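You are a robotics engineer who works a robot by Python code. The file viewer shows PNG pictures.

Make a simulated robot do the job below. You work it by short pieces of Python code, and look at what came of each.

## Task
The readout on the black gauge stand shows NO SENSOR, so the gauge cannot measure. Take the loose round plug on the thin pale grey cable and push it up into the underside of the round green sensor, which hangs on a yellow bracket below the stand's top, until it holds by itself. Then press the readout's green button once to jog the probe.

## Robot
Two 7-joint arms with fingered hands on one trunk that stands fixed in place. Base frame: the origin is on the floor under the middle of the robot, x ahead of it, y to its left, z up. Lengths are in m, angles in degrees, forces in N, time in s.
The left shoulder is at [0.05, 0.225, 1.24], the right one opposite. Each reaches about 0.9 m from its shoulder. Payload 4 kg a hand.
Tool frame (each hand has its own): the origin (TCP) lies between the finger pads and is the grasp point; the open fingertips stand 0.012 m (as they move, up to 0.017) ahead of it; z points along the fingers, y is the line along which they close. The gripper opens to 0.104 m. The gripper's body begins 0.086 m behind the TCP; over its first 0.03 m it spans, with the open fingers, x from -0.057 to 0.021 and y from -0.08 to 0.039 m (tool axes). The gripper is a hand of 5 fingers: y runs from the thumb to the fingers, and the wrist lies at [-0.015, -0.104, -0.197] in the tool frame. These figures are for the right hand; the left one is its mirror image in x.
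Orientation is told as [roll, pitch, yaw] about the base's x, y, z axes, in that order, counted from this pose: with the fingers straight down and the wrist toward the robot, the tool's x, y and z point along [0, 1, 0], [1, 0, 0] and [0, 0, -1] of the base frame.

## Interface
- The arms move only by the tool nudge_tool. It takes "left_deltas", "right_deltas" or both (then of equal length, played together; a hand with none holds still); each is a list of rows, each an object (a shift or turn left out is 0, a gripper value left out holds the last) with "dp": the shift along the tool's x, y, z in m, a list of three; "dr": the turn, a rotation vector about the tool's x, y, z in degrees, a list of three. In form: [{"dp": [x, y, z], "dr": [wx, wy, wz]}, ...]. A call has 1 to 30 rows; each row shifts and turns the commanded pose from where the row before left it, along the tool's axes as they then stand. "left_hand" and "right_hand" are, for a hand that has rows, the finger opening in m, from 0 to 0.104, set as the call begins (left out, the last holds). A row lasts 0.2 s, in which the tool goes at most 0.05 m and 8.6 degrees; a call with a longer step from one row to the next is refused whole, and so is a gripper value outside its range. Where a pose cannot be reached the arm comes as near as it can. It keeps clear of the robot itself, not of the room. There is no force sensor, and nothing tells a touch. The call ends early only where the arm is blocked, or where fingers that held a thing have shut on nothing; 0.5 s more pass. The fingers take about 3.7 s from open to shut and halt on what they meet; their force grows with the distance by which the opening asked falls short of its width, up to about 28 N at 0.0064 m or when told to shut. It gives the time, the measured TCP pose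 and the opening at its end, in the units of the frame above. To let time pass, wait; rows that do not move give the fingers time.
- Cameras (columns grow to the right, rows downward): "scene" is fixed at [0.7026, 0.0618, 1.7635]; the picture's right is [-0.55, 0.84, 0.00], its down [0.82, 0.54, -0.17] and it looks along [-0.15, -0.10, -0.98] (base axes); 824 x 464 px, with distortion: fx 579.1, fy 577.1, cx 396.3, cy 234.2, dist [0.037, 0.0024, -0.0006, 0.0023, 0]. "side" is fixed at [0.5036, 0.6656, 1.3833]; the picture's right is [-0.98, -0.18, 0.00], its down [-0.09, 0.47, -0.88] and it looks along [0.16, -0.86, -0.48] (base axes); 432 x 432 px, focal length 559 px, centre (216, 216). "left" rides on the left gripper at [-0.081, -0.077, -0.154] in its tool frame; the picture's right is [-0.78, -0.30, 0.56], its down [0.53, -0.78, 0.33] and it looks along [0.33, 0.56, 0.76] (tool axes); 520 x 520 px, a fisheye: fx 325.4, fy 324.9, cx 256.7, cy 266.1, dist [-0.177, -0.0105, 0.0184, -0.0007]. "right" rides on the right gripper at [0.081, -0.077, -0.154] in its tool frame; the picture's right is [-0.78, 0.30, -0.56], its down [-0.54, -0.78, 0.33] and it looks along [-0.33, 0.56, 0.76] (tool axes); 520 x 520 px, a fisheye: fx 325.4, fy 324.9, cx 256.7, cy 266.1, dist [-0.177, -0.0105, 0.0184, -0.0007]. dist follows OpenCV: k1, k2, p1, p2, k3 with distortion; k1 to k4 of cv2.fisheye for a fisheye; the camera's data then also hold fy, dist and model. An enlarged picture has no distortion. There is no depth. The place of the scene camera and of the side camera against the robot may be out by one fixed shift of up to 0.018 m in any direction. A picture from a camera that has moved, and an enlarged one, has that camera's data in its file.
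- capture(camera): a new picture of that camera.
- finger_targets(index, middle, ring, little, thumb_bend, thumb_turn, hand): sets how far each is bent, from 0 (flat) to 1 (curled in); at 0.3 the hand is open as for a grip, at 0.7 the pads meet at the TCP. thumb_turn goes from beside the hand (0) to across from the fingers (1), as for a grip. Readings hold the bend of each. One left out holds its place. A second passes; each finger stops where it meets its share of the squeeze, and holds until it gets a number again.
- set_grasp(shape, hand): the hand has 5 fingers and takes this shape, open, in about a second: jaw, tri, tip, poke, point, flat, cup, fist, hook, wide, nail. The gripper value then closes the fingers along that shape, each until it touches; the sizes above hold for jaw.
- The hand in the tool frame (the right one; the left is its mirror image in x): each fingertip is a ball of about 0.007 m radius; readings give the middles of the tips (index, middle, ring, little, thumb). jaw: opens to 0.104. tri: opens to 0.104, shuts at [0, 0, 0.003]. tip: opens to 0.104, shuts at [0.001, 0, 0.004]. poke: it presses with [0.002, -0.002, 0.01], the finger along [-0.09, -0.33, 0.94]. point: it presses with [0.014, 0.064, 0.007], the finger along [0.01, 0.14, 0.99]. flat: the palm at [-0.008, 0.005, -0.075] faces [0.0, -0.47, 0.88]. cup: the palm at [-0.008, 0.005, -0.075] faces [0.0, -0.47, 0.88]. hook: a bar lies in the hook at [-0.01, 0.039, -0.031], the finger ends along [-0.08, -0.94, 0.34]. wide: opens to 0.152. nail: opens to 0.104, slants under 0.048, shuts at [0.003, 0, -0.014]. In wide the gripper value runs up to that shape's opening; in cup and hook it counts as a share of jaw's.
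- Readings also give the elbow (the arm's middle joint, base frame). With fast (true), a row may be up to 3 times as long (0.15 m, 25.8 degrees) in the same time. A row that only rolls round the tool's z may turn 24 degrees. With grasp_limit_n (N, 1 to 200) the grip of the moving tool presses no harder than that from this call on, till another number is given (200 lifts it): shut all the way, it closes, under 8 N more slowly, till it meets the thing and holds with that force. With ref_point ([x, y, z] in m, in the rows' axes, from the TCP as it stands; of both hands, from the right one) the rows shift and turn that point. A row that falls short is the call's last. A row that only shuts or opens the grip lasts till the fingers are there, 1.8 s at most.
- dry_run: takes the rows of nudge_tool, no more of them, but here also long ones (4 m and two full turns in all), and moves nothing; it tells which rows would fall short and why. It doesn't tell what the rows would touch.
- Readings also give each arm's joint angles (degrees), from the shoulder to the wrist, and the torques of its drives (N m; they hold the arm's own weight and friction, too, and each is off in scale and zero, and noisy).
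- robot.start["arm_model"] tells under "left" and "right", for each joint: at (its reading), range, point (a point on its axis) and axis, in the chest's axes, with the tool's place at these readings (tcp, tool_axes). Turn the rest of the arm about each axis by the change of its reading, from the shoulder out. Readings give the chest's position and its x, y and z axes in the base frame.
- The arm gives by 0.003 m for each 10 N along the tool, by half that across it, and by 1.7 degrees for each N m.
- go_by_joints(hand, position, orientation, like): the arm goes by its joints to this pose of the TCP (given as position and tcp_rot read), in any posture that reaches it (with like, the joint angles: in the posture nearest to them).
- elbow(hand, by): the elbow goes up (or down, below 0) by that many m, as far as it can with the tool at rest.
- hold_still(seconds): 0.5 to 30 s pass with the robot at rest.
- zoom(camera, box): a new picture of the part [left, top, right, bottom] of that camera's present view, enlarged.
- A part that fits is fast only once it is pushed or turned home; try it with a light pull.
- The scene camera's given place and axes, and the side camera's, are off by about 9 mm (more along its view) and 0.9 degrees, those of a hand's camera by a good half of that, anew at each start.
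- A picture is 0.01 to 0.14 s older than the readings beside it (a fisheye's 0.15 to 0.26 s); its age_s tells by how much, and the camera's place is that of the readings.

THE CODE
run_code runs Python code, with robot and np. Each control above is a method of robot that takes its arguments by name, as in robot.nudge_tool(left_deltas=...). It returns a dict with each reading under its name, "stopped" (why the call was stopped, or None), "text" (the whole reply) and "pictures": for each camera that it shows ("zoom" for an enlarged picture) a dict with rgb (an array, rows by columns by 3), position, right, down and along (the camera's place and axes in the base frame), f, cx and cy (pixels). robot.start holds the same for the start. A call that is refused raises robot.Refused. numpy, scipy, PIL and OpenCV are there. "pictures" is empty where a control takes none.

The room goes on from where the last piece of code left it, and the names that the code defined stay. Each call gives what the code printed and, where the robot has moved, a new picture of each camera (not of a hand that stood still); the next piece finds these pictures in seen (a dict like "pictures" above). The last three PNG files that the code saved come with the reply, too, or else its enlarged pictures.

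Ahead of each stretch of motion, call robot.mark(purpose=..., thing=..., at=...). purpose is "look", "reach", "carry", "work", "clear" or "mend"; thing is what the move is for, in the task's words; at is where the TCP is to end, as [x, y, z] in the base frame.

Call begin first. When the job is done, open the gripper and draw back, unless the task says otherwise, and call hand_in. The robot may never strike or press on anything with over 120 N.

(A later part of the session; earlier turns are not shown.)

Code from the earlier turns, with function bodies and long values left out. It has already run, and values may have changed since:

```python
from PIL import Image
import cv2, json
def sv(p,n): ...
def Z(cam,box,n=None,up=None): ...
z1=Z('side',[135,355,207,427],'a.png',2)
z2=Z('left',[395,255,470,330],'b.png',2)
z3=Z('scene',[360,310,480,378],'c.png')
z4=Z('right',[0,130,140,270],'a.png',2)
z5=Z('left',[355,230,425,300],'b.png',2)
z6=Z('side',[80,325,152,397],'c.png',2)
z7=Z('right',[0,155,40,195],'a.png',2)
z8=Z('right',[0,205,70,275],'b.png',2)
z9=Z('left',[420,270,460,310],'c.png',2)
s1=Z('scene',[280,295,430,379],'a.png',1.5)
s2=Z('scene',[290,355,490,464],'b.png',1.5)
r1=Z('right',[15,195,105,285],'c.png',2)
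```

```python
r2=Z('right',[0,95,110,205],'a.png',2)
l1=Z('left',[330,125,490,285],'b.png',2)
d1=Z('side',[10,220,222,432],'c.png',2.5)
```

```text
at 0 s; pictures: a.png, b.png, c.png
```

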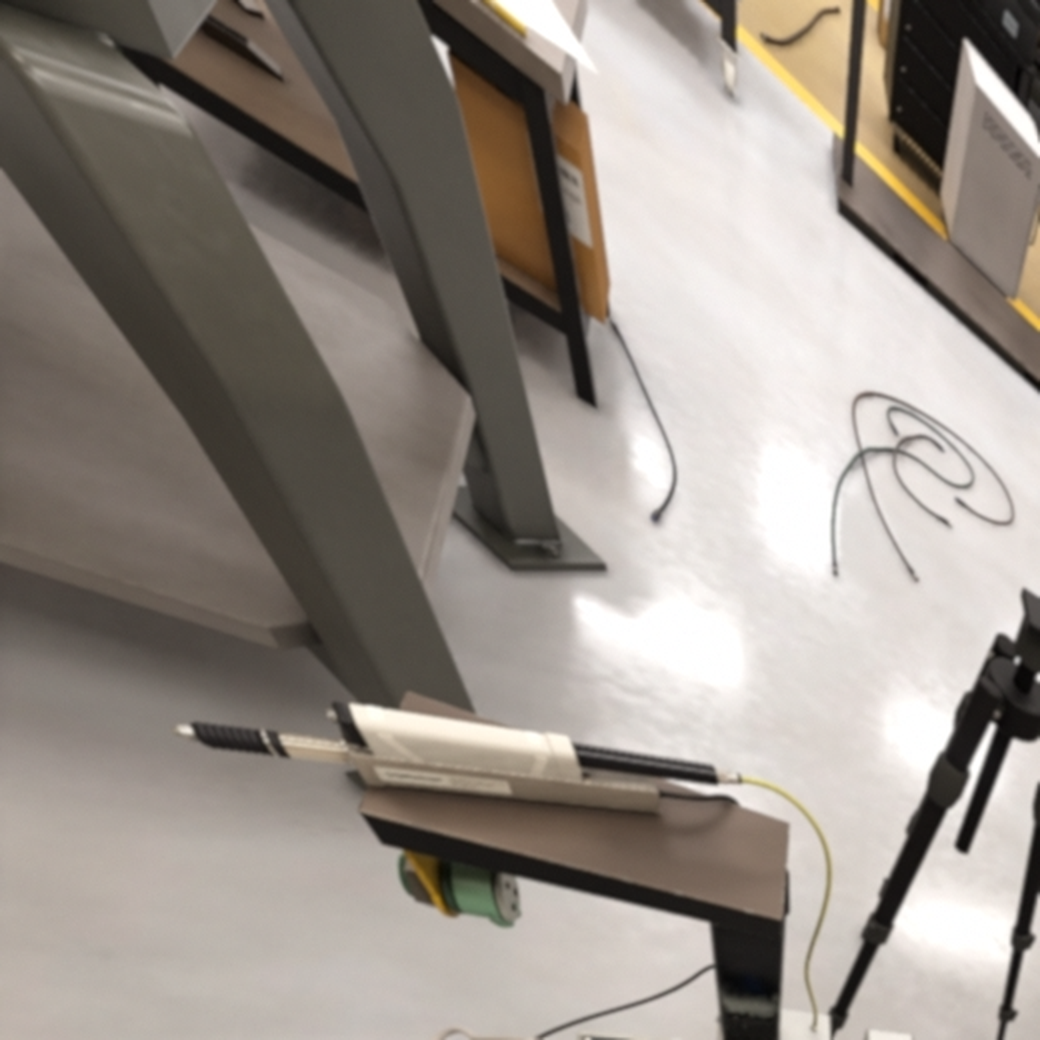

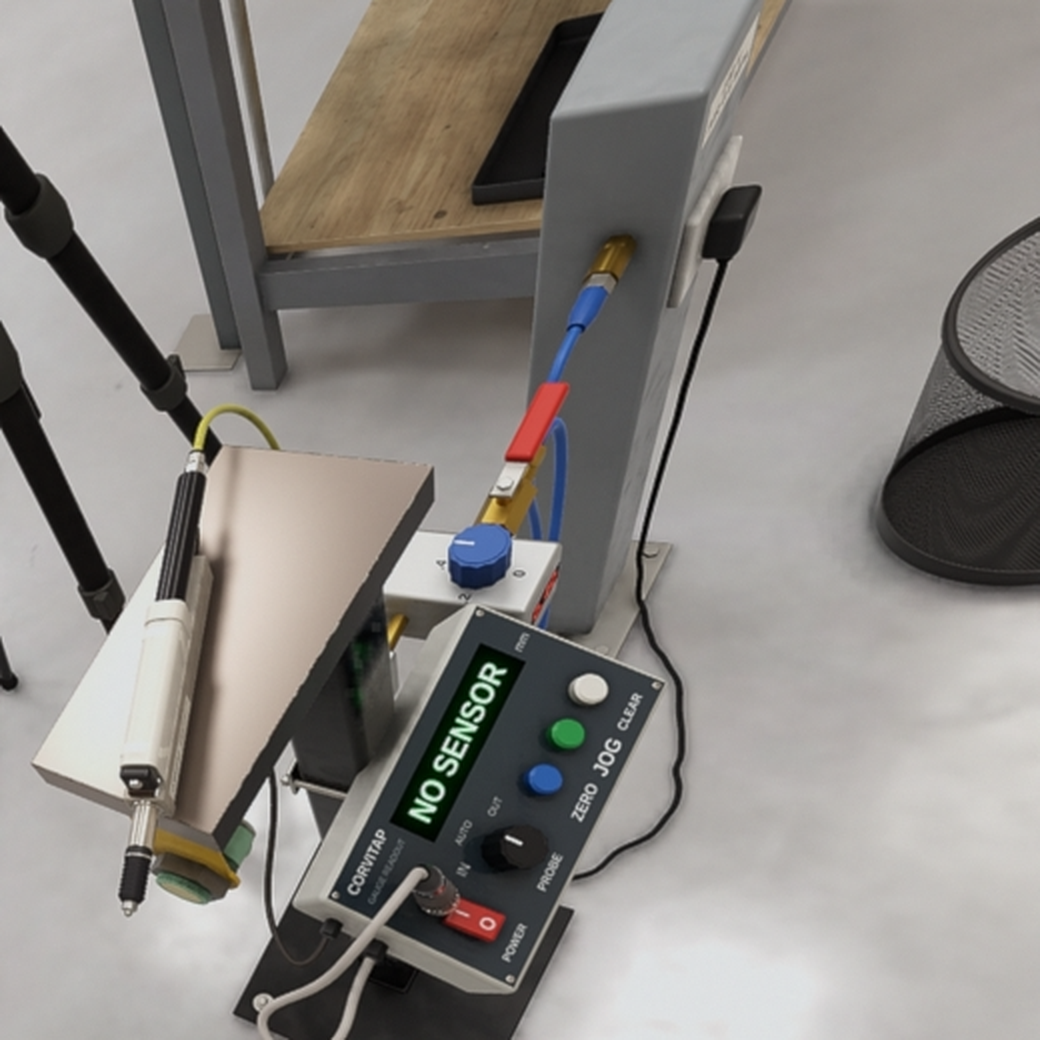

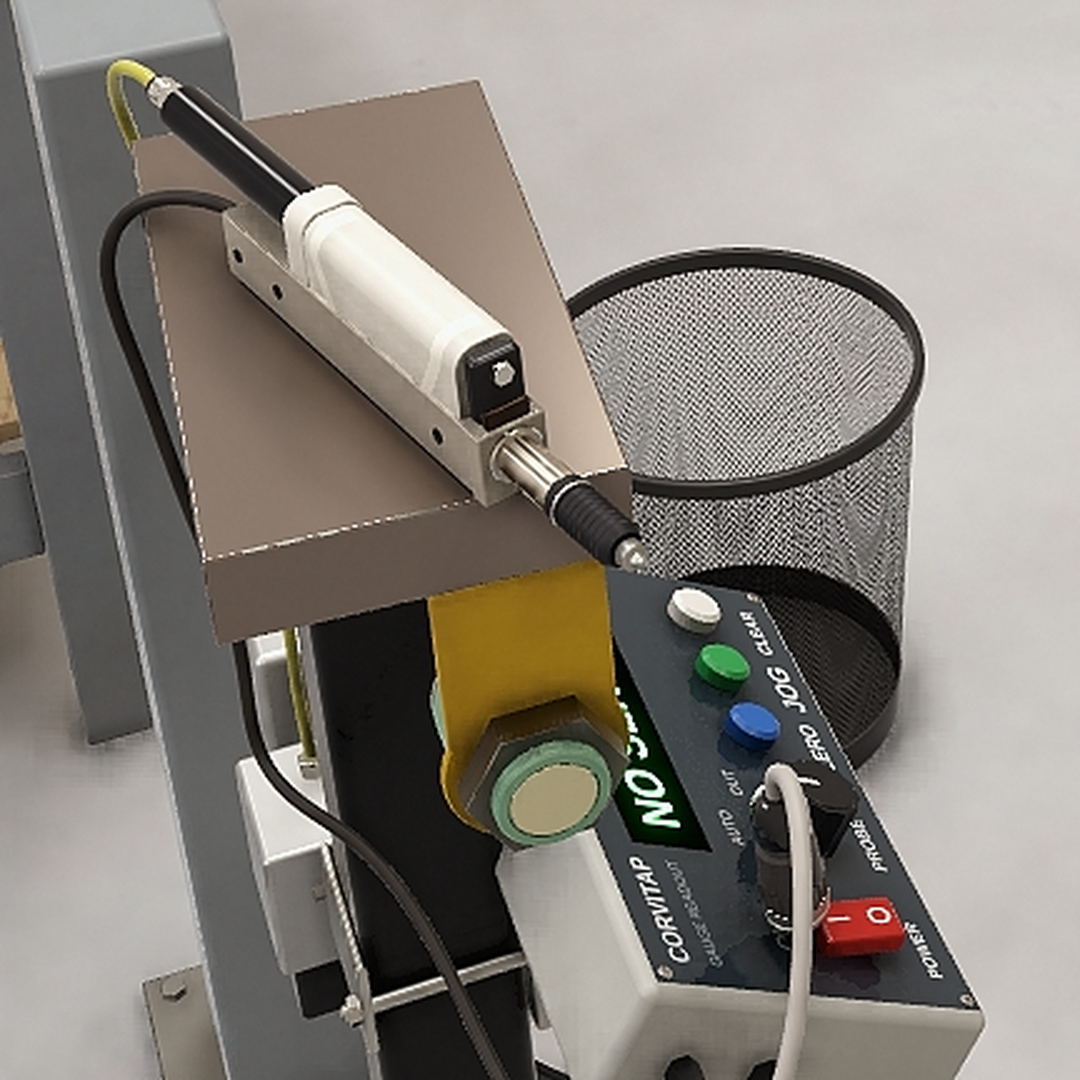

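```python
from scipy.spatial.transform import Rotation as Rot
from scipy.optimize import least_squares
np.set_printoptions(precision=4,suppress=True,linewidth=150)
def camR(p):
    R=np.array([p['right'],p['down'],p['along']]).T
    U,S,Vt=np.linalg.svd(R); return U@Vt
CORR={k:np.zeros(6) for k in ('scene','side','left','right')}
def pose(cam,p,corr=None):
    c=(corr or CORR)[cam]; R=camR(p)
    return R@Rot.from_rotvec(c[3:]).as_matrix(), np.array(p['position'])+R@c[:3]
def nrm(p,uv,s): return np.array([((uv[0]+.5)/s-p['cx'])/p['f'],((uv[1]+.5)/s-p['cy'])/p.get('fy',p['f'])])
def ray(cam,p,uv,s=1):
    R,t=pose(cam,p); d=R@np.r_[nrm(p,uv,s),1]; return t,d/np.linalg.norm(d)
def proj(cam,p,X,s=1):
    R,t=pose(cam,p); q=(np.atleast_2d(X)-t)@R
    x=q[:,:2]/q[:,2:]
    if p.get('model')=='fisheye':
        r=np.linalg.norm(q[:,:2],axis=1); th=np.arctan2(r,q[:,2]); k=p['dist']
        td=th*(1+k[0]*th**2+k[1]*th**4+k[2]*th**6+k[3]*th**8); x=q[:,:2]/r[:,None]*td[:,None]
    elif p.get('model')=='radial':
        k=p['dist']; r2=(x**2).sum(1); a=1+k[0]*r2+k[1]*r2**2
        x=np.c_[x[:,0]*a+2*k[2]*x[:,0]*x[:,1]+k[3]*(r2+2*x[:,0]**2), x[:,1]*a+k[2]*(r2+2*x[:,1]**2)+2*k[3]*x[:,0]*x[:,1]]
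    return np.c_[(x[:,0]*p['f']+p['cx'])*s-.5,(x[:,1]*p.get('fy',p['f'])+p['cy'])*s-.5]
def tri(*rays):
    A=np.zeros((3,3));b=np.zeros(3)
    for t,d in rays:
        M=np.eye(3)-np.outer(d,d);A+=M;b+=M@t
    X=np.linalg.solve(A,b)
    return X,[round(float(np.linalg.norm(np.cross(X-t,d)))*1000,2) for t,d in rays]
OBS=[]
def add(cam,p,s,**pts):
    for k,v in pts.items(): OBS.append((cam,p,nrm(p,v,s),k,max(1.5/(s*p['f']),0.0003)))
add('scene',s1,1.5,A=(1063,519),B=(1050,86),C=(144,106),D=(94,541),W=(223,221),G=(367,218),Bl=(513,215),O=(957,176),Km=(729,204),DA=(797,491),DB=(798,372),DC=(194,385),DD=(183,505))
add('scene',s2,1.5,T1=(987,107),T2=(975,580),T3=(104,70),T4=(73,538),PT=(1235,162))
add('right',r1,2,A=(240,391),B=(255,719),C=(957,719),D=(963,457),Bl=(700,630),G=(802,634),W=(898,637),O=(333,637),Km=(523,612),T3=(787,53),F1=(510,978),DA=(475,437),DB=(477,518),DC=(908,543),DD=(909,474))
add('right',r2,2,T2=(408,692),T4=(789,824),PT=(177,730))
add('right',z7,2,T1=(225,314),T1b=(291,409))
add('left',l1,2,T2=(32,765),T3=(432,465),T4=(222,446),C=(656,685),D=(480,612),W=(590,688),G=(567,733),Bl=(545,779),Km=(514,841))
add('left',z5,2,T1=(521,433),PT=(196,752),T1b=(560,509))
add('left',z2,2,F1=(606,826),A=(306,345),B=(755,560),O=(696,417),DA=(442,155),DB=(559,209))
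add('side',d1,2.5,T1=(630,467),T2=(206,560),T3=(478,81),T4=(133,143),PT=(637,559),C=(753,597),W=(695,606),G=(723,663),Bl=(754,721))
add('side',z1,2,A=(67,670),B=(778,736),O=(570,536),DB=(177,386))
PTS={}
def bundle(verbose=True):
    names=sorted({o[3] for o in OBS if sum(1 for q in OBS if q[3]==o[3])>1})
    cams=list(CORR)
    for n in names:
        if n not in PTS:
            rs=[]
            for cam,p,x,k,sg in OBS:
                if k==n:
                    R,t=pose(cam,p);d=R@np.r_[x,1];rs.append((t,d/np.linalg.norm(d)))
            PTS[n]=tri(*rs)[0]
    obs=[o for o in OBS if o[3] in names]
    Rs=[camR(o[1]) for o in obs]
    def f(v):
        corr={c:v[6*i:6*i+6] for i,c in enumerate(cams)}; sh=v[24:27]
        dR={c:Rot.from_rotvec(corr[c][3:]).as_matrix() for c in cams}
        P={n:v[27+3*i:30+3*i] for i,n in enumerate(names)}
        r=[]
        for (cam,p,x,k,sg),R0 in zip(obs,Rs):
            R=R0@dR[cam];t=p['position']+R0@corr[cam][:3]; q=(P[k]-t)@R; r+=list((q[:2]/q[2]-x)/sg)
        for c in cams:
            if c in('scene','side'):
                R0=camR(robot.start['pictures'][c])
                r+=list((corr[c][:3]-R0.T@sh)/np.array([.005,.005,.008]))+list(corr[c][3:]/np.radians(.55))
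            else: r+=list(corr[c][:3]/.003)+list(corr[c][3:]/np.radians(.3))
        r+=list(sh/.009)
        zs=np.array([P[n][2] for n in('T1','T2','T3','T4')]); r+=list((zs-zs.mean())/.0004)
        return np.array(r)
    v0=np.r_[np.concatenate([CORR[c] for c in cams]),np.zeros(3),np.concatenate([PTS[n] for n in names])]
    s=least_squares(f,v0,loss='soft_l1',x_scale=0.01)
    for i,c in enumerate(cams): CORR[c]=s.x[6*i:6*i+6]
    for i,n in enumerate(names): PTS[n]=s.x[27+3*i:30+3*i]
    if verbose:
        cov=np.linalg.inv(s.jac.T@s.jac); sd=np.sqrt(np.diag(cov))
        for c in cams: print(c,CORR[c][:3]*1000,np.degrees(CORR[c][3:]))
        print('shift',s.x[24:27])
        for i,n in enumerate(names): print(n,PTS[n],(sd[27+3*i:30+3*i]*1000).round(1))
        r=s.fun[:2*len(obs)].reshape(-1,2)
        print('rms',np.sqrt((r**2).mean()),[(o[0],o[3],e.round(1)) for o,e in zip(obs,r) if np.abs(e).max()>2])
bundle()
```

```text
scene [4.4996 3.1299 4.3755] [ 0.1251 -0.4779  0.0015]
side [-2.0752 11.8192 -1.2431] [0.3213 0.2375 0.1701]
left [ 2.2447  1.2481 -2.3596] [ 0.2779 -0.0598  0.02  ]
right [ 0.3424 -5.0285  0.637 ] [ 0.0513 -0.0499 -0.    ]
shift [ 0.0001  0.0051 -0.0068]
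A [0.7243 0.099  0.7118] [4.1 3.5 7.6]
B [0.645  0.0449 0.6562] [3.9 3.4 8.2]
Bl [ 0.7369 -0.0402  0.6804] [4.3 3.5 8. ]
C [ 0.7633 -0.1278  0.6573] [4.5 3.9 8.4]
D [ 0.8427 -0.0738  0.7119] [4.8 3.6 7.8]
DA [0.7512 0.0471 0.7076] [4.2 3.4 7.7]
DB [0.7303 0.0328 0.6933] [4.2 3.4 7.8]
DC [ 0.8054 -0.0767  0.6945] [4.6 3.6 8. ]
DD [ 0.8265 -0.0625  0.7063] [4.7 3.6 7.9]
F1 [0.6822 0.0561 0.0369] [ 5.6  4.6 19.7]
G [ 0.7554 -0.0672  0.6798] [4.4 3.6 8.1]
Km [0.7078 0.0002 0.6956] [4.1 3.4 7.9]
O [0.6746 0.0387 0.6816] [3.9 3.4 7.9]
PT [0.6839 0.1969 0.9545] [3.5 3.6 5.1]
T1 [0.7034 0.1474 0.9406] [3.6 3.4 5.2]
T1b [0.7034 0.1477 0.916 ] [3.6 3.4 5.5]
T2 [0.7893 0.1985 0.9404] [4.1 3.7 5.3]
T3 [ 0.8044 -0.0218  0.9403] [4.2 3.2 5.3]
T4 [0.89   0.0295 0.9402] [4.7 3.3 5.3]
W [ 0.7736 -0.094   0.6802] [4.5 3.7 8.1]
rms 0.5604002237012597 [('right', 'PT', array([-2.5, -0.1])), ('side', 'PT', array([2.1, 1.1]))]
at 0 s; pictures: none, as the robot has not moved
```

```python
P=PTS
top=tri(ray('side',z1,(322,255),2),ray('left',z9,(495,208),2),ray('scene',s1,(968,317),1.5),ray('right',z8,(567,477),2))
ring=tri(ray('side',z1,(380,515),2),ray('left',z9,(570,310),2),ray('scene',s1,(956,295),1.5),ray('right',z8,(615,562),2))
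print(top,ring, top[0]-ring[0])
face=tri(ray('side',z6,(465,622),2),ray('left',z5,(402,664),2)); print(face)
unit=lambda v:np.array(v,float)/np.linalg.norm(v)
eU=unit((P['T1']-P['T3']+P['T2']-P['T4'])*[1,1,0]); eV=np.cross(eU,[0,0,1.]); eZ=np.array([0,0,1.])
print(eU,eV,np.degrees(np.arctan2(eU[1],eU[0])))
S=np.array([eV,eU,eZ]).T  # stand frame: V (away), U (toward sensor end), Z
O_=P['T1']*[1,1,0]
toS=lambda X:(np.array(X)-O_)@S
frS=lambda x:O_+np.array(x)@S.T
for k in P: print(k,toS(P[k]))
print('face',toS(face[0]),'top',toS(top[0]),'ring',toS(ring[0]))
n=unit(np.cross(P['C']-P['B'],P['A']-P['B'])); print('panel n',n,n@S,np.degrees(np.arccos(n[2])), (ring[0]-P['A'])@n,(P['G']-P['A'])@n,(P['Km']-P['A'])@n,(P['O']-P['A'])@n)
def hitS(r,ax,val):
    t,d=r; a=toS(t); b=d@S; return a+b*(val-a[ax])/b[ax]
fv=toS(face[0])[0]
for nm,uv in dict(cap=(660,558),stub_low=(645,648),stubL=(600,628),stubR=(670,640)).items(): print(nm,hitS(ray('right',z7,uv,2),0,fv))
za=Z('right',[8,167,26,185],'a.png',2)
zb=Z('left',[388,250,412,274],'b.png',2)
```

```text
(array([0.7002, 0.0591, 0.7482]), [0.24, 0.35, 0.84, 0.39]) (array([0.6972, 0.0527, 0.6965]), [0.85, 0.82, 0.49, 0.66]) [0.0029 0.0065 0.0517]
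(array([0.7207, 0.1742, 0.8542]), [0.05, 0.05])
[-0.5122  0.8589  0.    ] [ 0.8589  0.5122 -0.    ] 120.80989148227556
A [-0.0068 -0.0522  0.7118]
B [-0.1027 -0.0581  0.6562]
Bl [-0.0674 -0.1782  0.6804]
C [-0.0895 -0.267   0.6573]
D [ 0.0064 -0.2613  0.7119]
DA [-0.0103 -0.1106  0.7076]
DB [-0.0356 -0.1121  0.6933]
DC [-0.0272 -0.2447  0.6945]
DD [-0.0018 -0.2433  0.7063]
F1 [-0.065  -0.0676  0.0369]
G [-0.0653 -0.2109  0.6798]
Km [-0.0716 -0.1287  0.6956]
O [-0.0804 -0.0786  0.6816]
PT [0.0086 0.0525 0.9545]
T1 [0.     0.     0.9406]
T1b [0.0001 0.0003 0.916 ]
T2 [ 0.1    -0.0001  0.9404]
T3 [ 0.0001 -0.197   0.9403]
T4 [ 0.0999 -0.1968  0.9402]
W [-0.0633 -0.2433  0.6802]
face [0.0285 0.0142 0.8542] top [-0.048  -0.0741  0.7482] ring [-0.0539 -0.0782  0.6965]
panel n [-0.4161 -0.2795  0.8653] [-0.5005 -0.0269  0.8653] 30.082441716711664 0.010986709405632504 0.005795710067876742 0.02050263029214143 0.011406541656858999
cap [ 0.0285 -0.0325  0.8552]
stub_low [ 0.0285 -0.0201  0.8142]
stubL [ 0.0285 -0.0133  0.8193]
stubR [ 0.0285 -0.026   0.8203]
at 0 s; pictures: a.png, b.png
```

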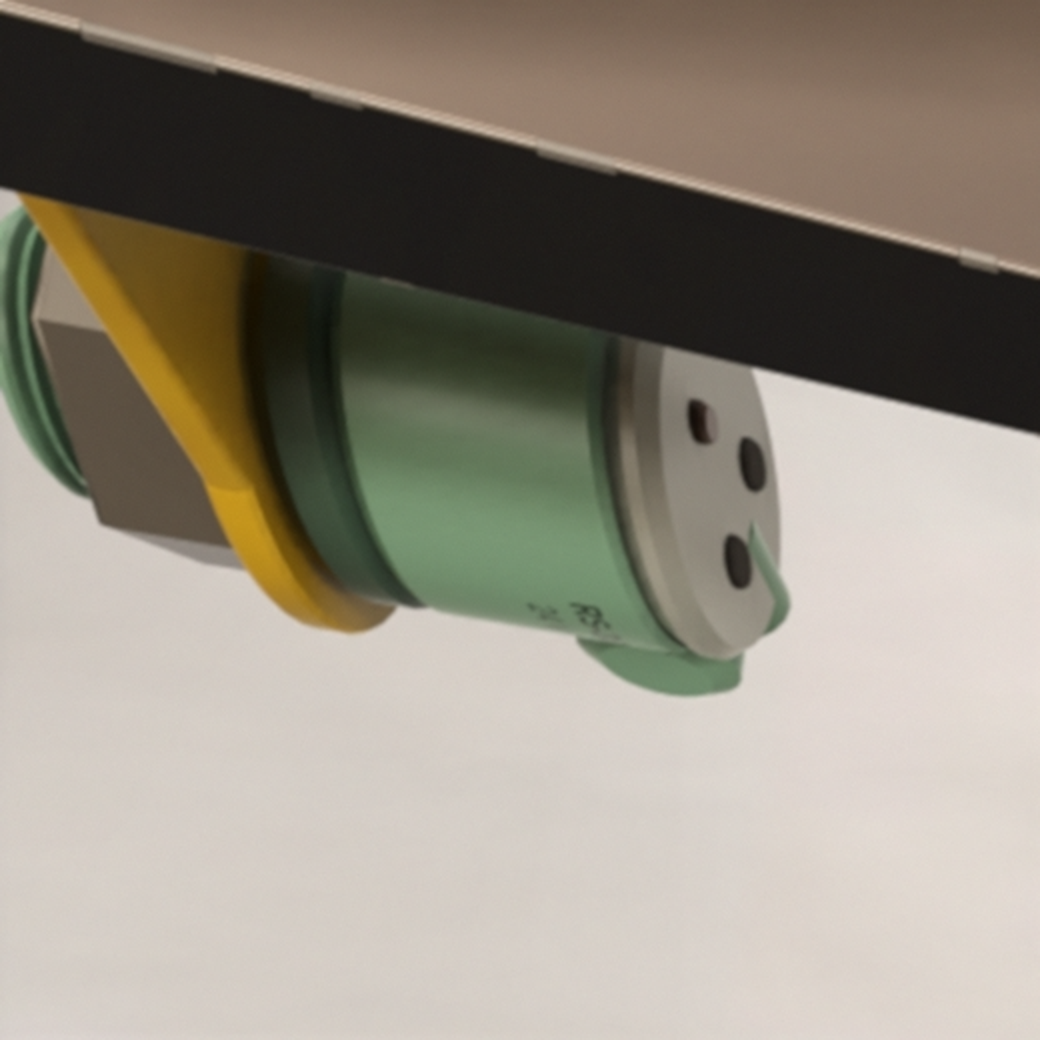

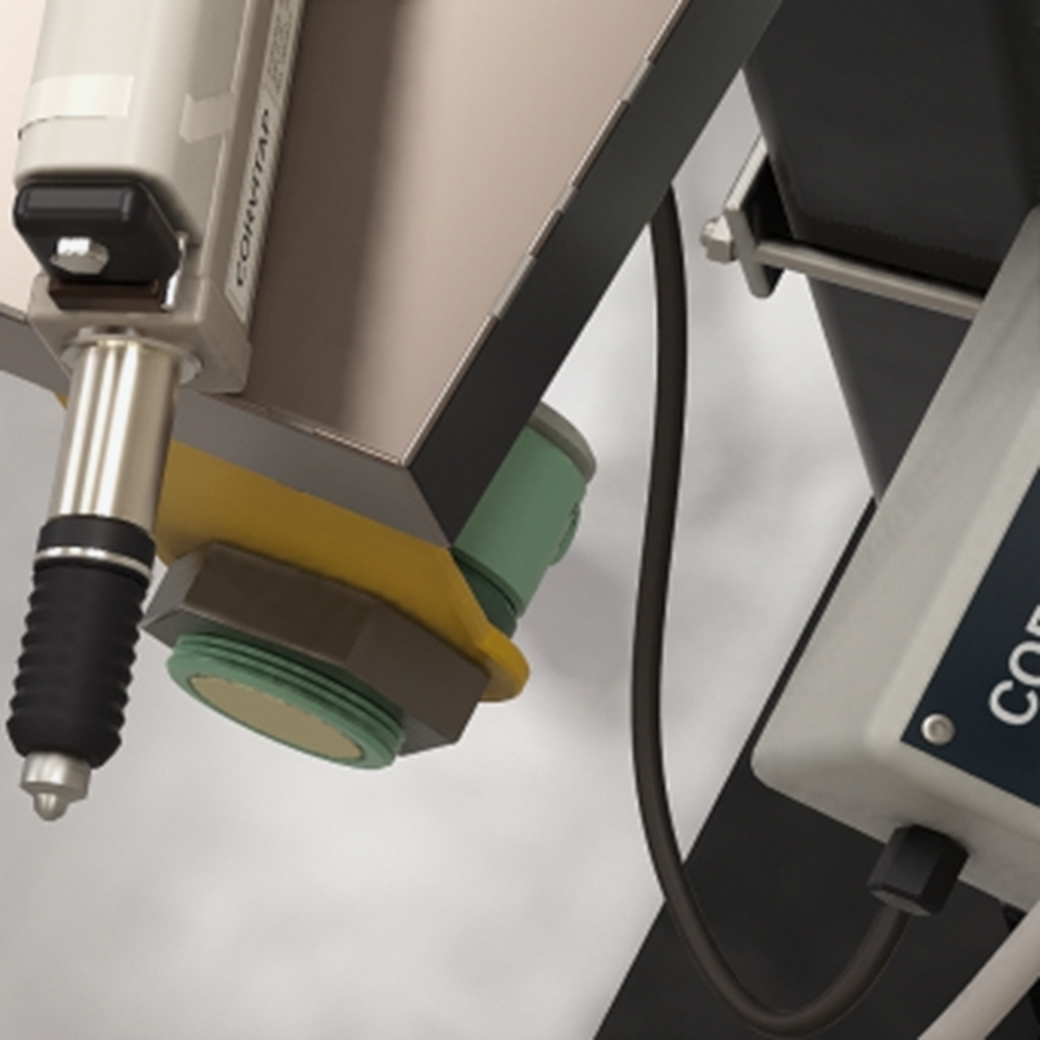

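```python
def circ(c,a,r,n=48):
    a=unit(a);u=unit(np.cross(a,[.3,.9,.1]));v=np.cross(a,u);t=np.linspace(0,2*np.pi,n)
    return np.array(c)+r*(np.outer(np.cos(t),u)+np.outer(np.sin(t),v))
def overlay(cam,p,curves,s=2,crop=None):
    im=cv2.resize(p['rgb'],None,fx=s,fy=s,interpolation=cv2.INTER_CUBIC).copy()
    cols=[(255,0,255),(0,255,255),(255,255,0),(0,255,0),(255,128,0)]
    for i,c in enumerate(curves):
        q=proj(cam,p,c,s)
        if len(q)==1: cv2.circle(im,tuple((q[0]*16).astype(int)),48,cols[i%5],1,cv2.LINE_AA,4)
        else: cv2.polylines(im,[(q*16).astype(np.int32)],False,cols[i%5],1,cv2.LINE_AA,4)
    if crop is not None:
        c=proj(cam,p,crop[0],s)[0].astype(int);h=crop[1]
        im=np.array(Image.fromarray(im).crop((c[0]-h,c[1]-h,c[0]+h,c[1]+h)))
    return im
pr=ring[0];pa=unit(top[0]-ring[0])
cs=[circ(pr+pa*h,pa,r) for h,r in [(0,.011),(.01,.011),(.027,.0102),(.045,.009),(-.012,.007)]]
ims=[overlay(c,p,cs,s,(pr+pa*.02,300)) for c,p,s in [('side',z1,2.5),('left',z9,3),('scene',s1,4),('right',z8,5)]]
Image.fromarray(np.vstack([np.hstack(ims[:2]),np.hstack(ims[2:])])).save('a.png')
# cable
cl=[(530,288),(500,310),(450,375),(400,435),(350,495),(300,545),(250,582),(200,603),(150,625),(120,660),(125,715),(165,755),(220,767),(280,745),(325,690),(350,610),(375,545),(392,512)]
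csn=np.array([(262,163),(290,166),(330,165),(380,171),(440,185),(500,207),(550,235),(590,278),(620,320),(650,350),(675,358),(705,340),(720,290),(712,250),(680,215),(620,197),(560,203),(500,216),(460,221),(415,222)],float)
dense=np.array([csn[i]+(csn[i+1]-csn[i])*t for i in range(len(csn)-1) for t in np.linspace(0,1,20,endpoint=False)])
j0=0;cab=[]
for uv in cl:
    rl=ray('left',z2,uv,2)
    es=[tri(rl,ray('scene',z3,d,1)) for d in dense[j0:j0+50]]
    j=int(np.argmin([e[1][0] for e in es]));cab.append(es[j][0]);print(toS(es[j][0]),es[j][1]);j0+=j
cab=np.array(cab);print('len',np.linalg.norm(np.diff(cab,axis=0),axis=1).sum())
sc=[circ(frS([.0285,-.0325,.8545]),eU,.016),circ(frS([.0285,-.012,.8545]),eU,.0175),circ(frS([.0285,-.023,.829]),eZ,.011),circ(frS([.0285,.0142,.8545]),eU,.015)]
ims=[overlay(c,p,sc,s,(frS([.0285,-.015,.845]),400)) for c,p,s in [('right',za,2),('left',zb,3)]]
Image.fromarray(np.hstack(ims)).save('b.png')
```

```text
[-0.0479 -0.0746  0.7474] [0.03, 0.03]
[-0.0477 -0.0629  0.7628] [0.03, 0.03]
[-0.0468 -0.0435  0.769 ] [0.11, 0.11]
[-0.0437 -0.0282  0.7639] [0.03, 0.03]
[-0.0393 -0.0138  0.7519] [0.12, 0.12]
[-0.0332 -0.0009  0.7388] [0.08, 0.08]
[-0.0248  0.0091  0.7205] [0.04, 0.04]
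[-0.0157  0.0174  0.7099] [0.05, 0.05]
[-0.0066  0.0265  0.7   ] [0.1, 0.1]
[-0.0017  0.0364  0.6859] [0.04, 0.04]
[-0.005   0.0466  0.6653] [0.0, 0.0]
[-0.018   0.0512  0.6662] [0.02, 0.02]
[-0.0309  0.0477  0.671 ] [0.03, 0.03]
[-0.04    0.0356  0.6713] [0.12, 0.12]
[-0.0424  0.0182  0.6728] [0.08, 0.08]
[-0.0386 -0.0024  0.6759] [0.03, 0.03]
[-0.0348 -0.0214  0.6689] [0.01, 0.01]
[-0.0342 -0.0312  0.6679] [0.05, 0.05]
len 0.30340532842570456
at 0 s; pictures: a.png, b.png
```

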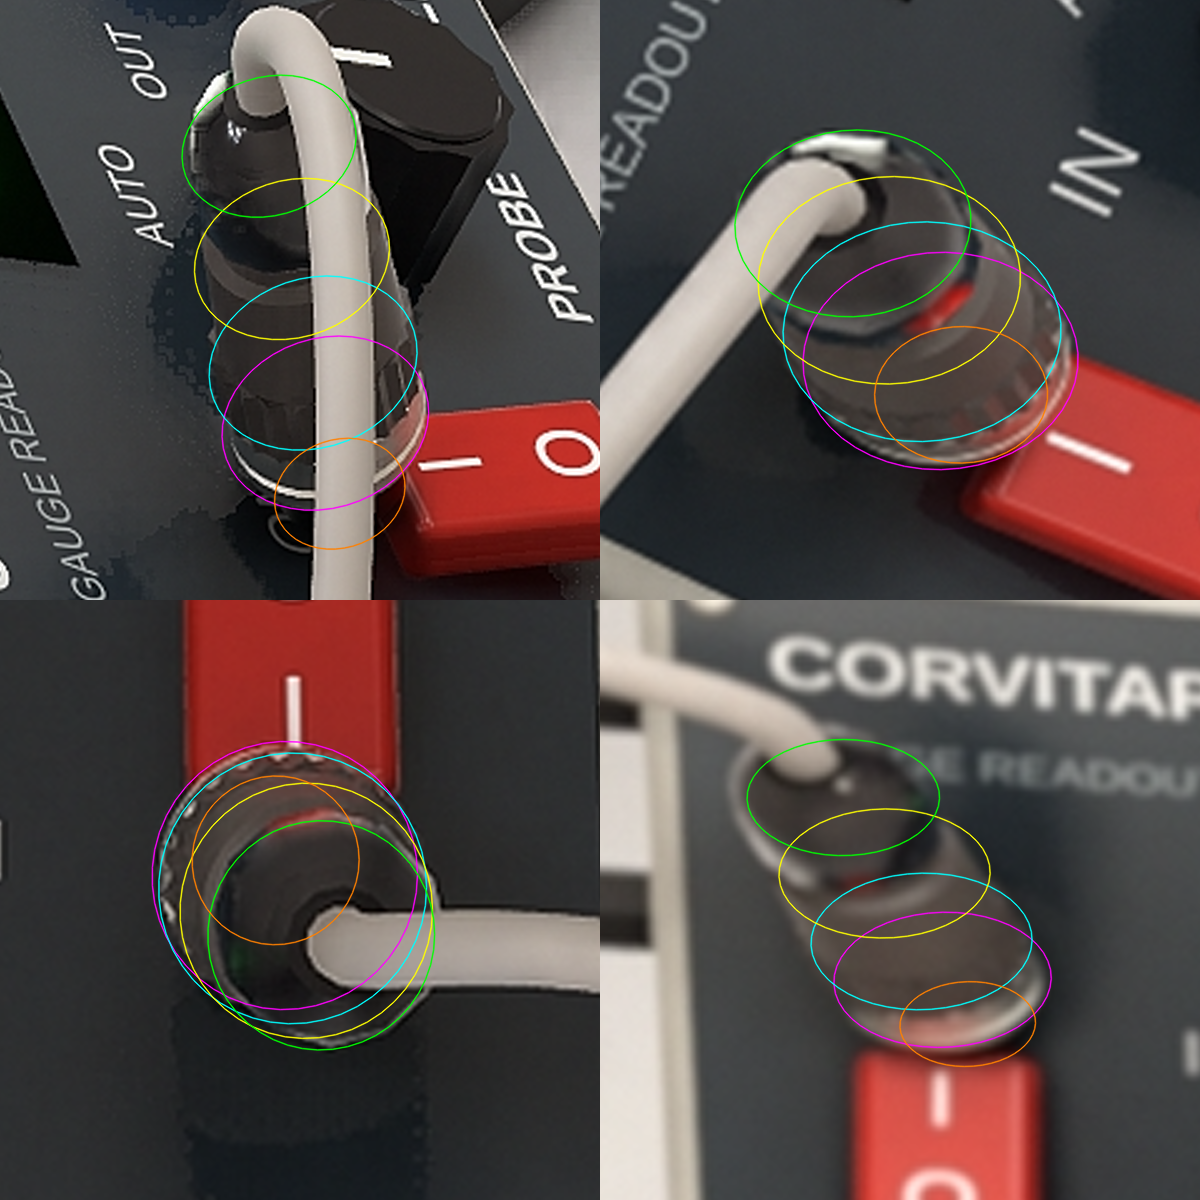

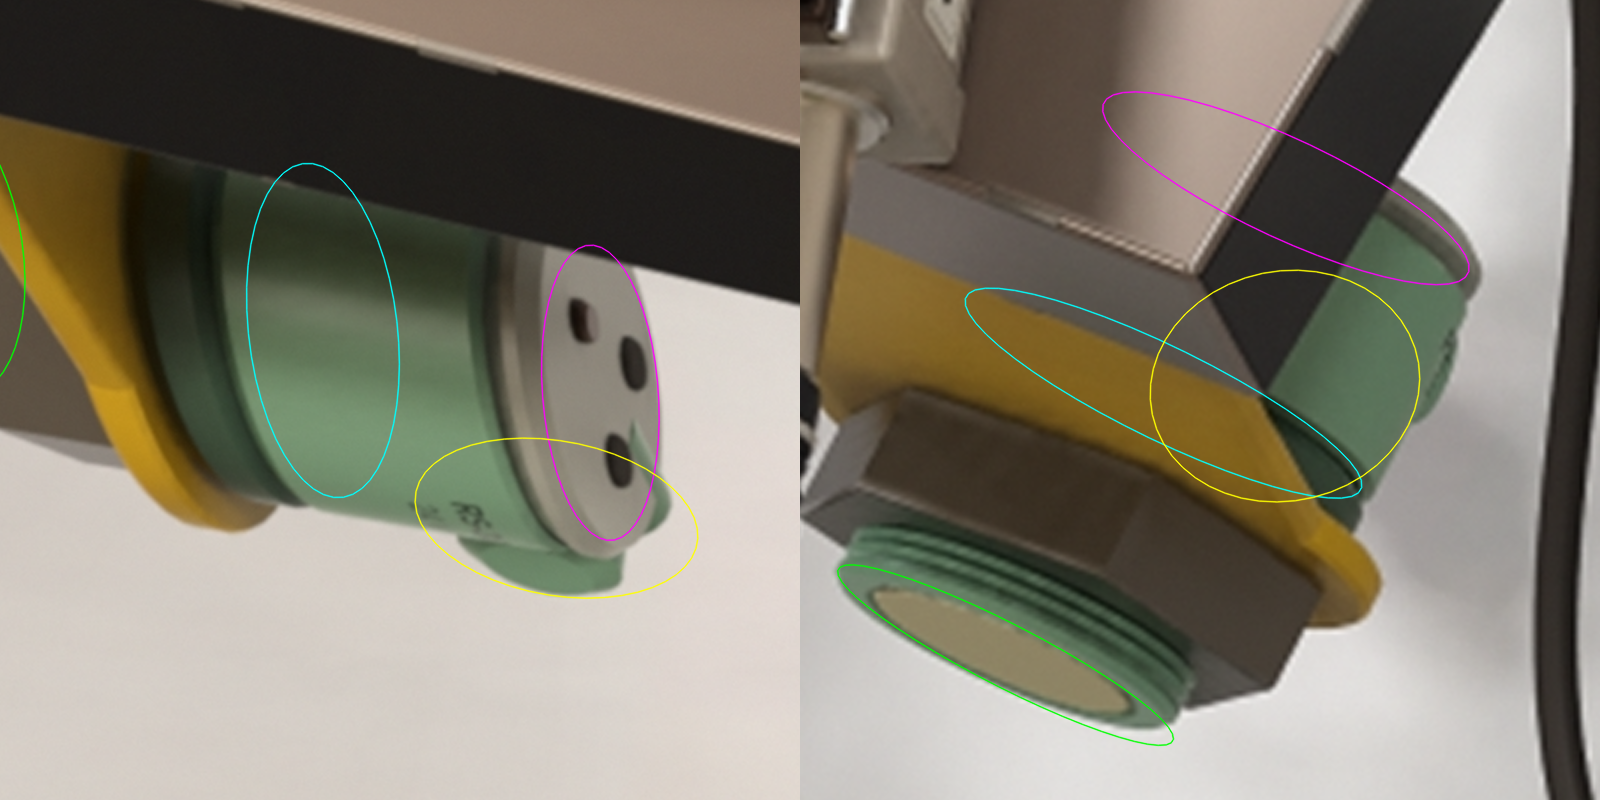

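```python
AM=robot.start['arm_model'];CH=np.array([0,0,1.24])
R0=np.array([[0,1,0],[1,0,0],[0,0,-1.]])
def rpy2R(r): return Rot.from_euler('xyz',r,degrees=True).as_matrix()@R0
def R2rpy(R): return Rot.from_matrix(R@R0.T).as_euler('xyz',degrees=True)
def fk(h,q,full=False):
    m=AM[h];R=np.eye(3);t=np.zeros(3);pts=[]
    for a,p,q0,qi in zip(m['axis'],m['point'],m['at'],q):
        p=np.array(p);pts.append(R@p+t+CH)
        Ri=Rot.from_rotvec(unit(a)*np.radians(qi-q0)).as_matrix();t=t+R@(p-Ri@p);R=R@Ri
    out=(R@np.array(m['tcp'])+t+CH,R@np.array(m['tool_axes']).T)
    return out+(np.array(pts),) if full else out
def ik(h,p,R,q0,w=1e-5):
    lo,hi=np.array(AM[h]['range']).T
    def f(q):
        a,B=fk(h,q);return np.r_[a-p,0.2*Rot.from_matrix(B@R.T).as_rotvec(),w*(q-q0)]
    s=least_squares(f,np.clip(q0,lo+1.1,hi-1.1),bounds=(lo+1,hi-1));return s.x,np.linalg.norm(s.fun[:6])
WL=np.array([.015,-.104,-.197]);SHL=np.array([.05,.225,1.24])
def toolR(nose,psi,alpha=0):
    a=unit(nose);h=np.array([np.cos(np.radians(psi)),np.sin(np.radians(psi)),0]);z0=unit(h-a*(h@a));x0=-a
    al=np.radians(alpha);z=z0*np.cos(al)+a*np.sin(al);x=x0*np.cos(al)+z0*np.sin(al)
    return np.array([x,np.cross(z,x),z]).T
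for e in (2,7,15,20,25,30,40):
    q=np.array(AM['left']['at']);q[3]=e;print(e,np.linalg.norm(fk('left',q,True)[2][5]-SHL))
pg=pr+pa*.025
for al in (-5,0,5,10):
    print('alpha',al)
    print(' pick',[(ps,round(float(np.linalg.norm(pg+toolR(-pa,ps,al)@WL-SHL)),4)) for ps in (-10,0,5,13,20,30)])
    print(' ins ',[(ps,round(float(np.linalg.norm(frS([.0285,-.025,.78])+toolR(eZ,ps,al)@WL-SHL)),4)) for ps in (-55,-45,-35,-25,-15)])
```

```text
2 0.6806108949282579
7 0.6811912139912079
15 0.6794254145048577
20 0.6766411318838063
25 0.6725699684845796
30 0.6672196949271447
40 0.6527250921003701
alpha -5
 pick [(-10, 0.709), (0, 0.6937), (5, 0.6882), (13, 0.6827), (20, 0.6815), (30, 0.6855)]
 ins  [(-55, 0.6724), (-45, 0.6617), (-35, 0.658), (-25, 0.6613), (-15, 0.6717)]
alpha 0
 pick [(-10, 0.6974), (0, 0.6817), (5, 0.6761), (13, 0.6706), (20, 0.6692), (30, 0.6733)]
 ins  [(-55, 0.6845), (-45, 0.674), (-35, 0.6704), (-25, 0.6738), (-15, 0.6839)]
alpha 5
 pick [(-10, 0.6871), (0, 0.6712), (5, 0.6655), (13, 0.6597), (20, 0.6583), (30, 0.6621)]
 ins  [(-55, 0.6973), (-45, 0.6873), (-35, 0.6839), (-25, 0.6873), (-15, 0.6974)]
alpha 10
 pick [(-10, 0.6783), (0, 0.6622), (5, 0.6563), (13, 0.6503), (20, 0.6487), (30, 0.6522)]
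 ins  [(-55, 0.7106), (-45, 0.7012), (-35, 0.6983), (-25, 0.7019), (-15, 0.7119)]
at 0 s; pictures: none, as the robot has not moved
```

```python
def rows_from(poses):
    rows=[]
    for (p,R),(p2,R2) in zip(poses[:-1],poses[1:]):
        rows.append({'dp':[float(x) for x in R.T@(p2-p)],'dr':[float(x) for x in np.degrees(Rot.from_matrix(R.T@R2).as_rotvec())]})
    return rows
last=robot.start
def cur(h): return np.array(last[h+'_position']),rpy2R(last[h+'_tcp_rot'])
Rp=toolR(-pa,15);Ri=toolR(eZ,-35);pi_=frS([.0285,-.025,.80])
q=np.array(AM['left']['at'])
p0,Rs=cur('left')
print(np.degrees(Rot.from_matrix(Rs.T@Rp).as_rotvec()))
def wpath(a,b,n,W=WL):
    (p,R),(p2,R2)=a,b;rv=Rot.from_matrix(R.T@R2).as_rotvec();out=[]
    for t in np.linspace(0,1,n+1)[1:]:
        Rt=R@Rot.from_rotvec(rv*t).as_matrix();w=(p+R@W)*(1-t)+(p2+R2@W)*t;out.append((w-Rt@W,Rt))
    return out
pre=(pg-Rp[:,2]*.07+eZ*.01,Rp)
path=[(p0,Rs)]+wpath((p0,Rs),pre,6)+[(pg,Rp)]
for p,R in path:
    q,e=ik('left',p,R,q);print(p,q.round(0),round(e,4))
r=robot.dry_run(left_deltas=rows_from(path));print(r['text'])
```

```text
[-58.4164  67.8444  55.7406]
[0.6005 0.2496 1.2063] [  76.   41.  -40.   98.   55. -103.   36.] 0.0
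[0.6181 0.2384 1.1181] [ 65.  45. -48. 107.  42. -88.  31.] 0.0
[0.6337 0.2176 1.0376] [ 57.  45. -56. 110.  23. -73.  28.] 0.0
[0.6449 0.1866 0.9624] [ 49.  42. -65. 107.  -0. -61.  28.] 0.0
[0.6491 0.1455 0.8894] [ 42.  36. -72.  97. -27. -50.  33.] 0.0
[0.6448 0.0954 0.8154] [ 39.  28. -81.  81. -56. -45.  45.] 0.0
[0.6311 0.0383 0.7373] [ 39.  15. -95.  56. -79. -50.  62.] 0.0
[0.6986 0.0558 0.7213] [  44.    3. -101.   28.  -87.  -47.   85.] 0.0
every row is in reach
left fingertips at the last pose, as now bent (base frame): [[0.715, 0.0, 0.72], [0.717, 0.001, 0.737], [0.715, 0.001, 0.755], [0.696, 0.001, 0.771], [0.684, 0.113, 0.714]]
at 0 s; pictures: scene, side
```

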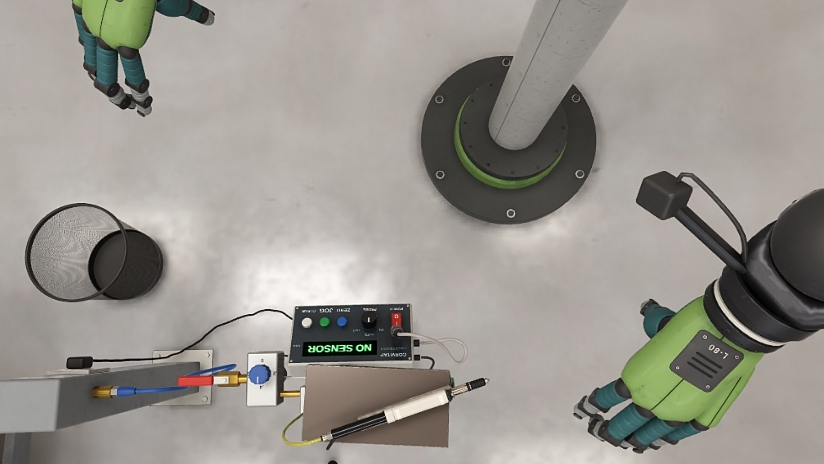

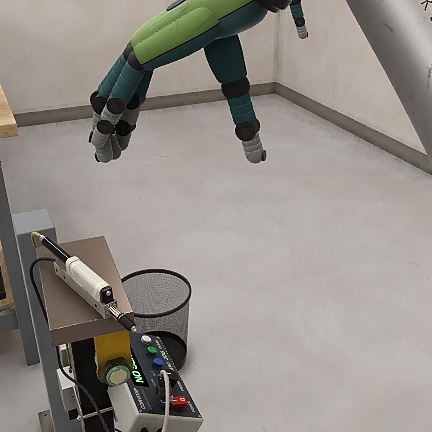

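```python
def flipR(Ra,Rb,t):
    rv=Rot.from_matrix(Ra.T@Rb).as_rotvec()
    if rv[2]>0: rv=-unit(rv)*(2*np.pi-np.linalg.norm(rv))
    return Ra@Rot.from_rotvec(rv*t).as_matrix()
pl=pg+pa*.035-Rp[:,2]*.01
pm=frS([-.045,.01,.775])
fl=[(pl,Rp)]+[(pl*(1-t)+pm*t-eV*.03*np.sin(np.pi*t),flipR(Rp,Ri,t)) for t in np.linspace(0,1,9)[1:]]+[(pi_-eZ*.025,Ri),(pi_,Ri)]
q=np.array(AM['left']['at'])
for p,R in path+fl:
    q,e=ik('left',p,R,q);print(toS(p),q.round(0),round(e,4),(-R[:,0]@S).round(2), toS(p+R@[-.081,-.077,-.154]))
r=robot.dry_run(left_deltas=rows_from(path+fl));print(r['text'])
```

```text
[-0.036   0.1405  1.2063] [  76.   41.  -40.   98.   55. -103.   36.] 0.0 [-0.51 -0.86  0.  ] [-0.1438  0.1108  1.3603]
[-0.0267  0.1219  1.1181] [ 65.  45. -48. 107.  42. -88.  31.] 0.0 [-0.62 -0.76 -0.21] [-0.1727  0.1014  1.2384]
[-0.0239  0.096   1.0376] [ 57.  45. -56. 110.  23. -73.  28.] 0.0 [-0.65 -0.63 -0.42] [-0.1967  0.0931  1.1172]
[-0.0302  0.0637  0.9624] [ 49.  42. -65. 107.  -0. -61.  28.] 0.0 [-0.61 -0.48 -0.63] [-0.2159  0.0852  0.998 ]
[-0.0476  0.0262  0.8894] [ 42.  36. -72.  97. -27. -50.  33.] 0.0 [-0.5  -0.33 -0.8 ] [-0.231   0.0766  0.882 ]
[-0.077  -0.0146  0.8154] [ 39.  28. -81.  81. -56. -45.  45.] 0.0 [-0.33 -0.19 -0.92] [-0.243   0.0664  0.7699]
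[-0.118  -0.0566  0.7373] [ 39.  15. -95.  56. -79. -50.  62.] 0.0 [-0.11 -0.08 -0.99] [-0.2534  0.0539  0.6622]
[-0.0511 -0.0762  0.7213] [  44.    3. -101.   28.  -87.  -47.   85.] 0.0 [-0.11 -0.08 -0.99] [-0.1865  0.0343  0.6461]
[-0.0567 -0.0707  0.7568] [ 45.  13. -97.  48. -80. -46.  70.] 0.0 [-0.11 -0.08 -0.99] [-0.1921  0.0398  0.6817]
[-0.0667 -0.0606  0.7591] [ 44.  15. -96.  51. -82. -51.  91.] 0.0 [-0.34 -0.35 -0.87] [-0.2206  0.0285  0.6913]
[-0.075  -0.0505  0.7613] [ 42.  17. -94.  53. -83. -56. 111.] 0.0 [-0.53 -0.57 -0.63] [-0.2441  0.0205  0.7109]
[-0.08   -0.0405  0.7636] [ 40.  18. -92.  54. -83. -60. 131.] 0.0 [-0.64 -0.7  -0.3 ] [-0.2591  0.0185  0.7379]
[-0.0809 -0.0304  0.7659] [ 38.  18. -90.  54. -82. -62. 150.] 0.0 [-0.67 -0.74  0.07] [-0.2631  0.0242  0.7689]
[-0.0771 -0.0203  0.7682] [ 37.  19. -87.  54. -80. -63. 170.] 0.0 [-0.6  -0.68  0.43] [-0.2554  0.0381  0.7999]
[-0.0691 -0.0102  0.7704] [ 21.  17. -54.  64. -90. -46. 171.] 0.0248 [-0.45 -0.51  0.73] [-0.2369  0.0598  0.8269]
[-0.0579 -0.0001  0.7727] [ 11.   7. -26.  71. -90. -26. 171.] 0.0422 [-0.24 -0.28  0.93] [-0.2099  0.0875  0.8464]
[-0.045  0.01   0.775] [  8.  -8.   2.  71. -90.  -1. 171.] 0.042 [0. 0. 1.] [-0.1783  0.1189  0.856 ]
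[ 0.0285 -0.025   0.775 ] [ 22.  -7.   4.  56. -90.  -1. 171.] 0.0513 [0. 0. 1.] [-0.1048  0.0839  0.856 ]
[ 0.0285 -0.025   0.8   ] [ 21.  -7.   4.  59. -90.  -1. 171.] 0.0419 [0. 0. 1.] [-0.1048  0.0839  0.881 ]
left hand would fall short: row 14, 15, 16, 17, 18 (row 14: joint 7 at its end (1 is at the shoulder); short by 0.009 m and 17.0 degrees; another posture of the arm reaches the last pose)
left fingertips at the last pose, as now bent (base frame): [[0.775, 0.186, 0.806], [0.777, 0.186, 0.789], [0.774, 0.189, 0.772], [0.757, 0.198, 0.757], [0.708, 0.09, 0.799]]
at 0 s; pictures: scene, side
```

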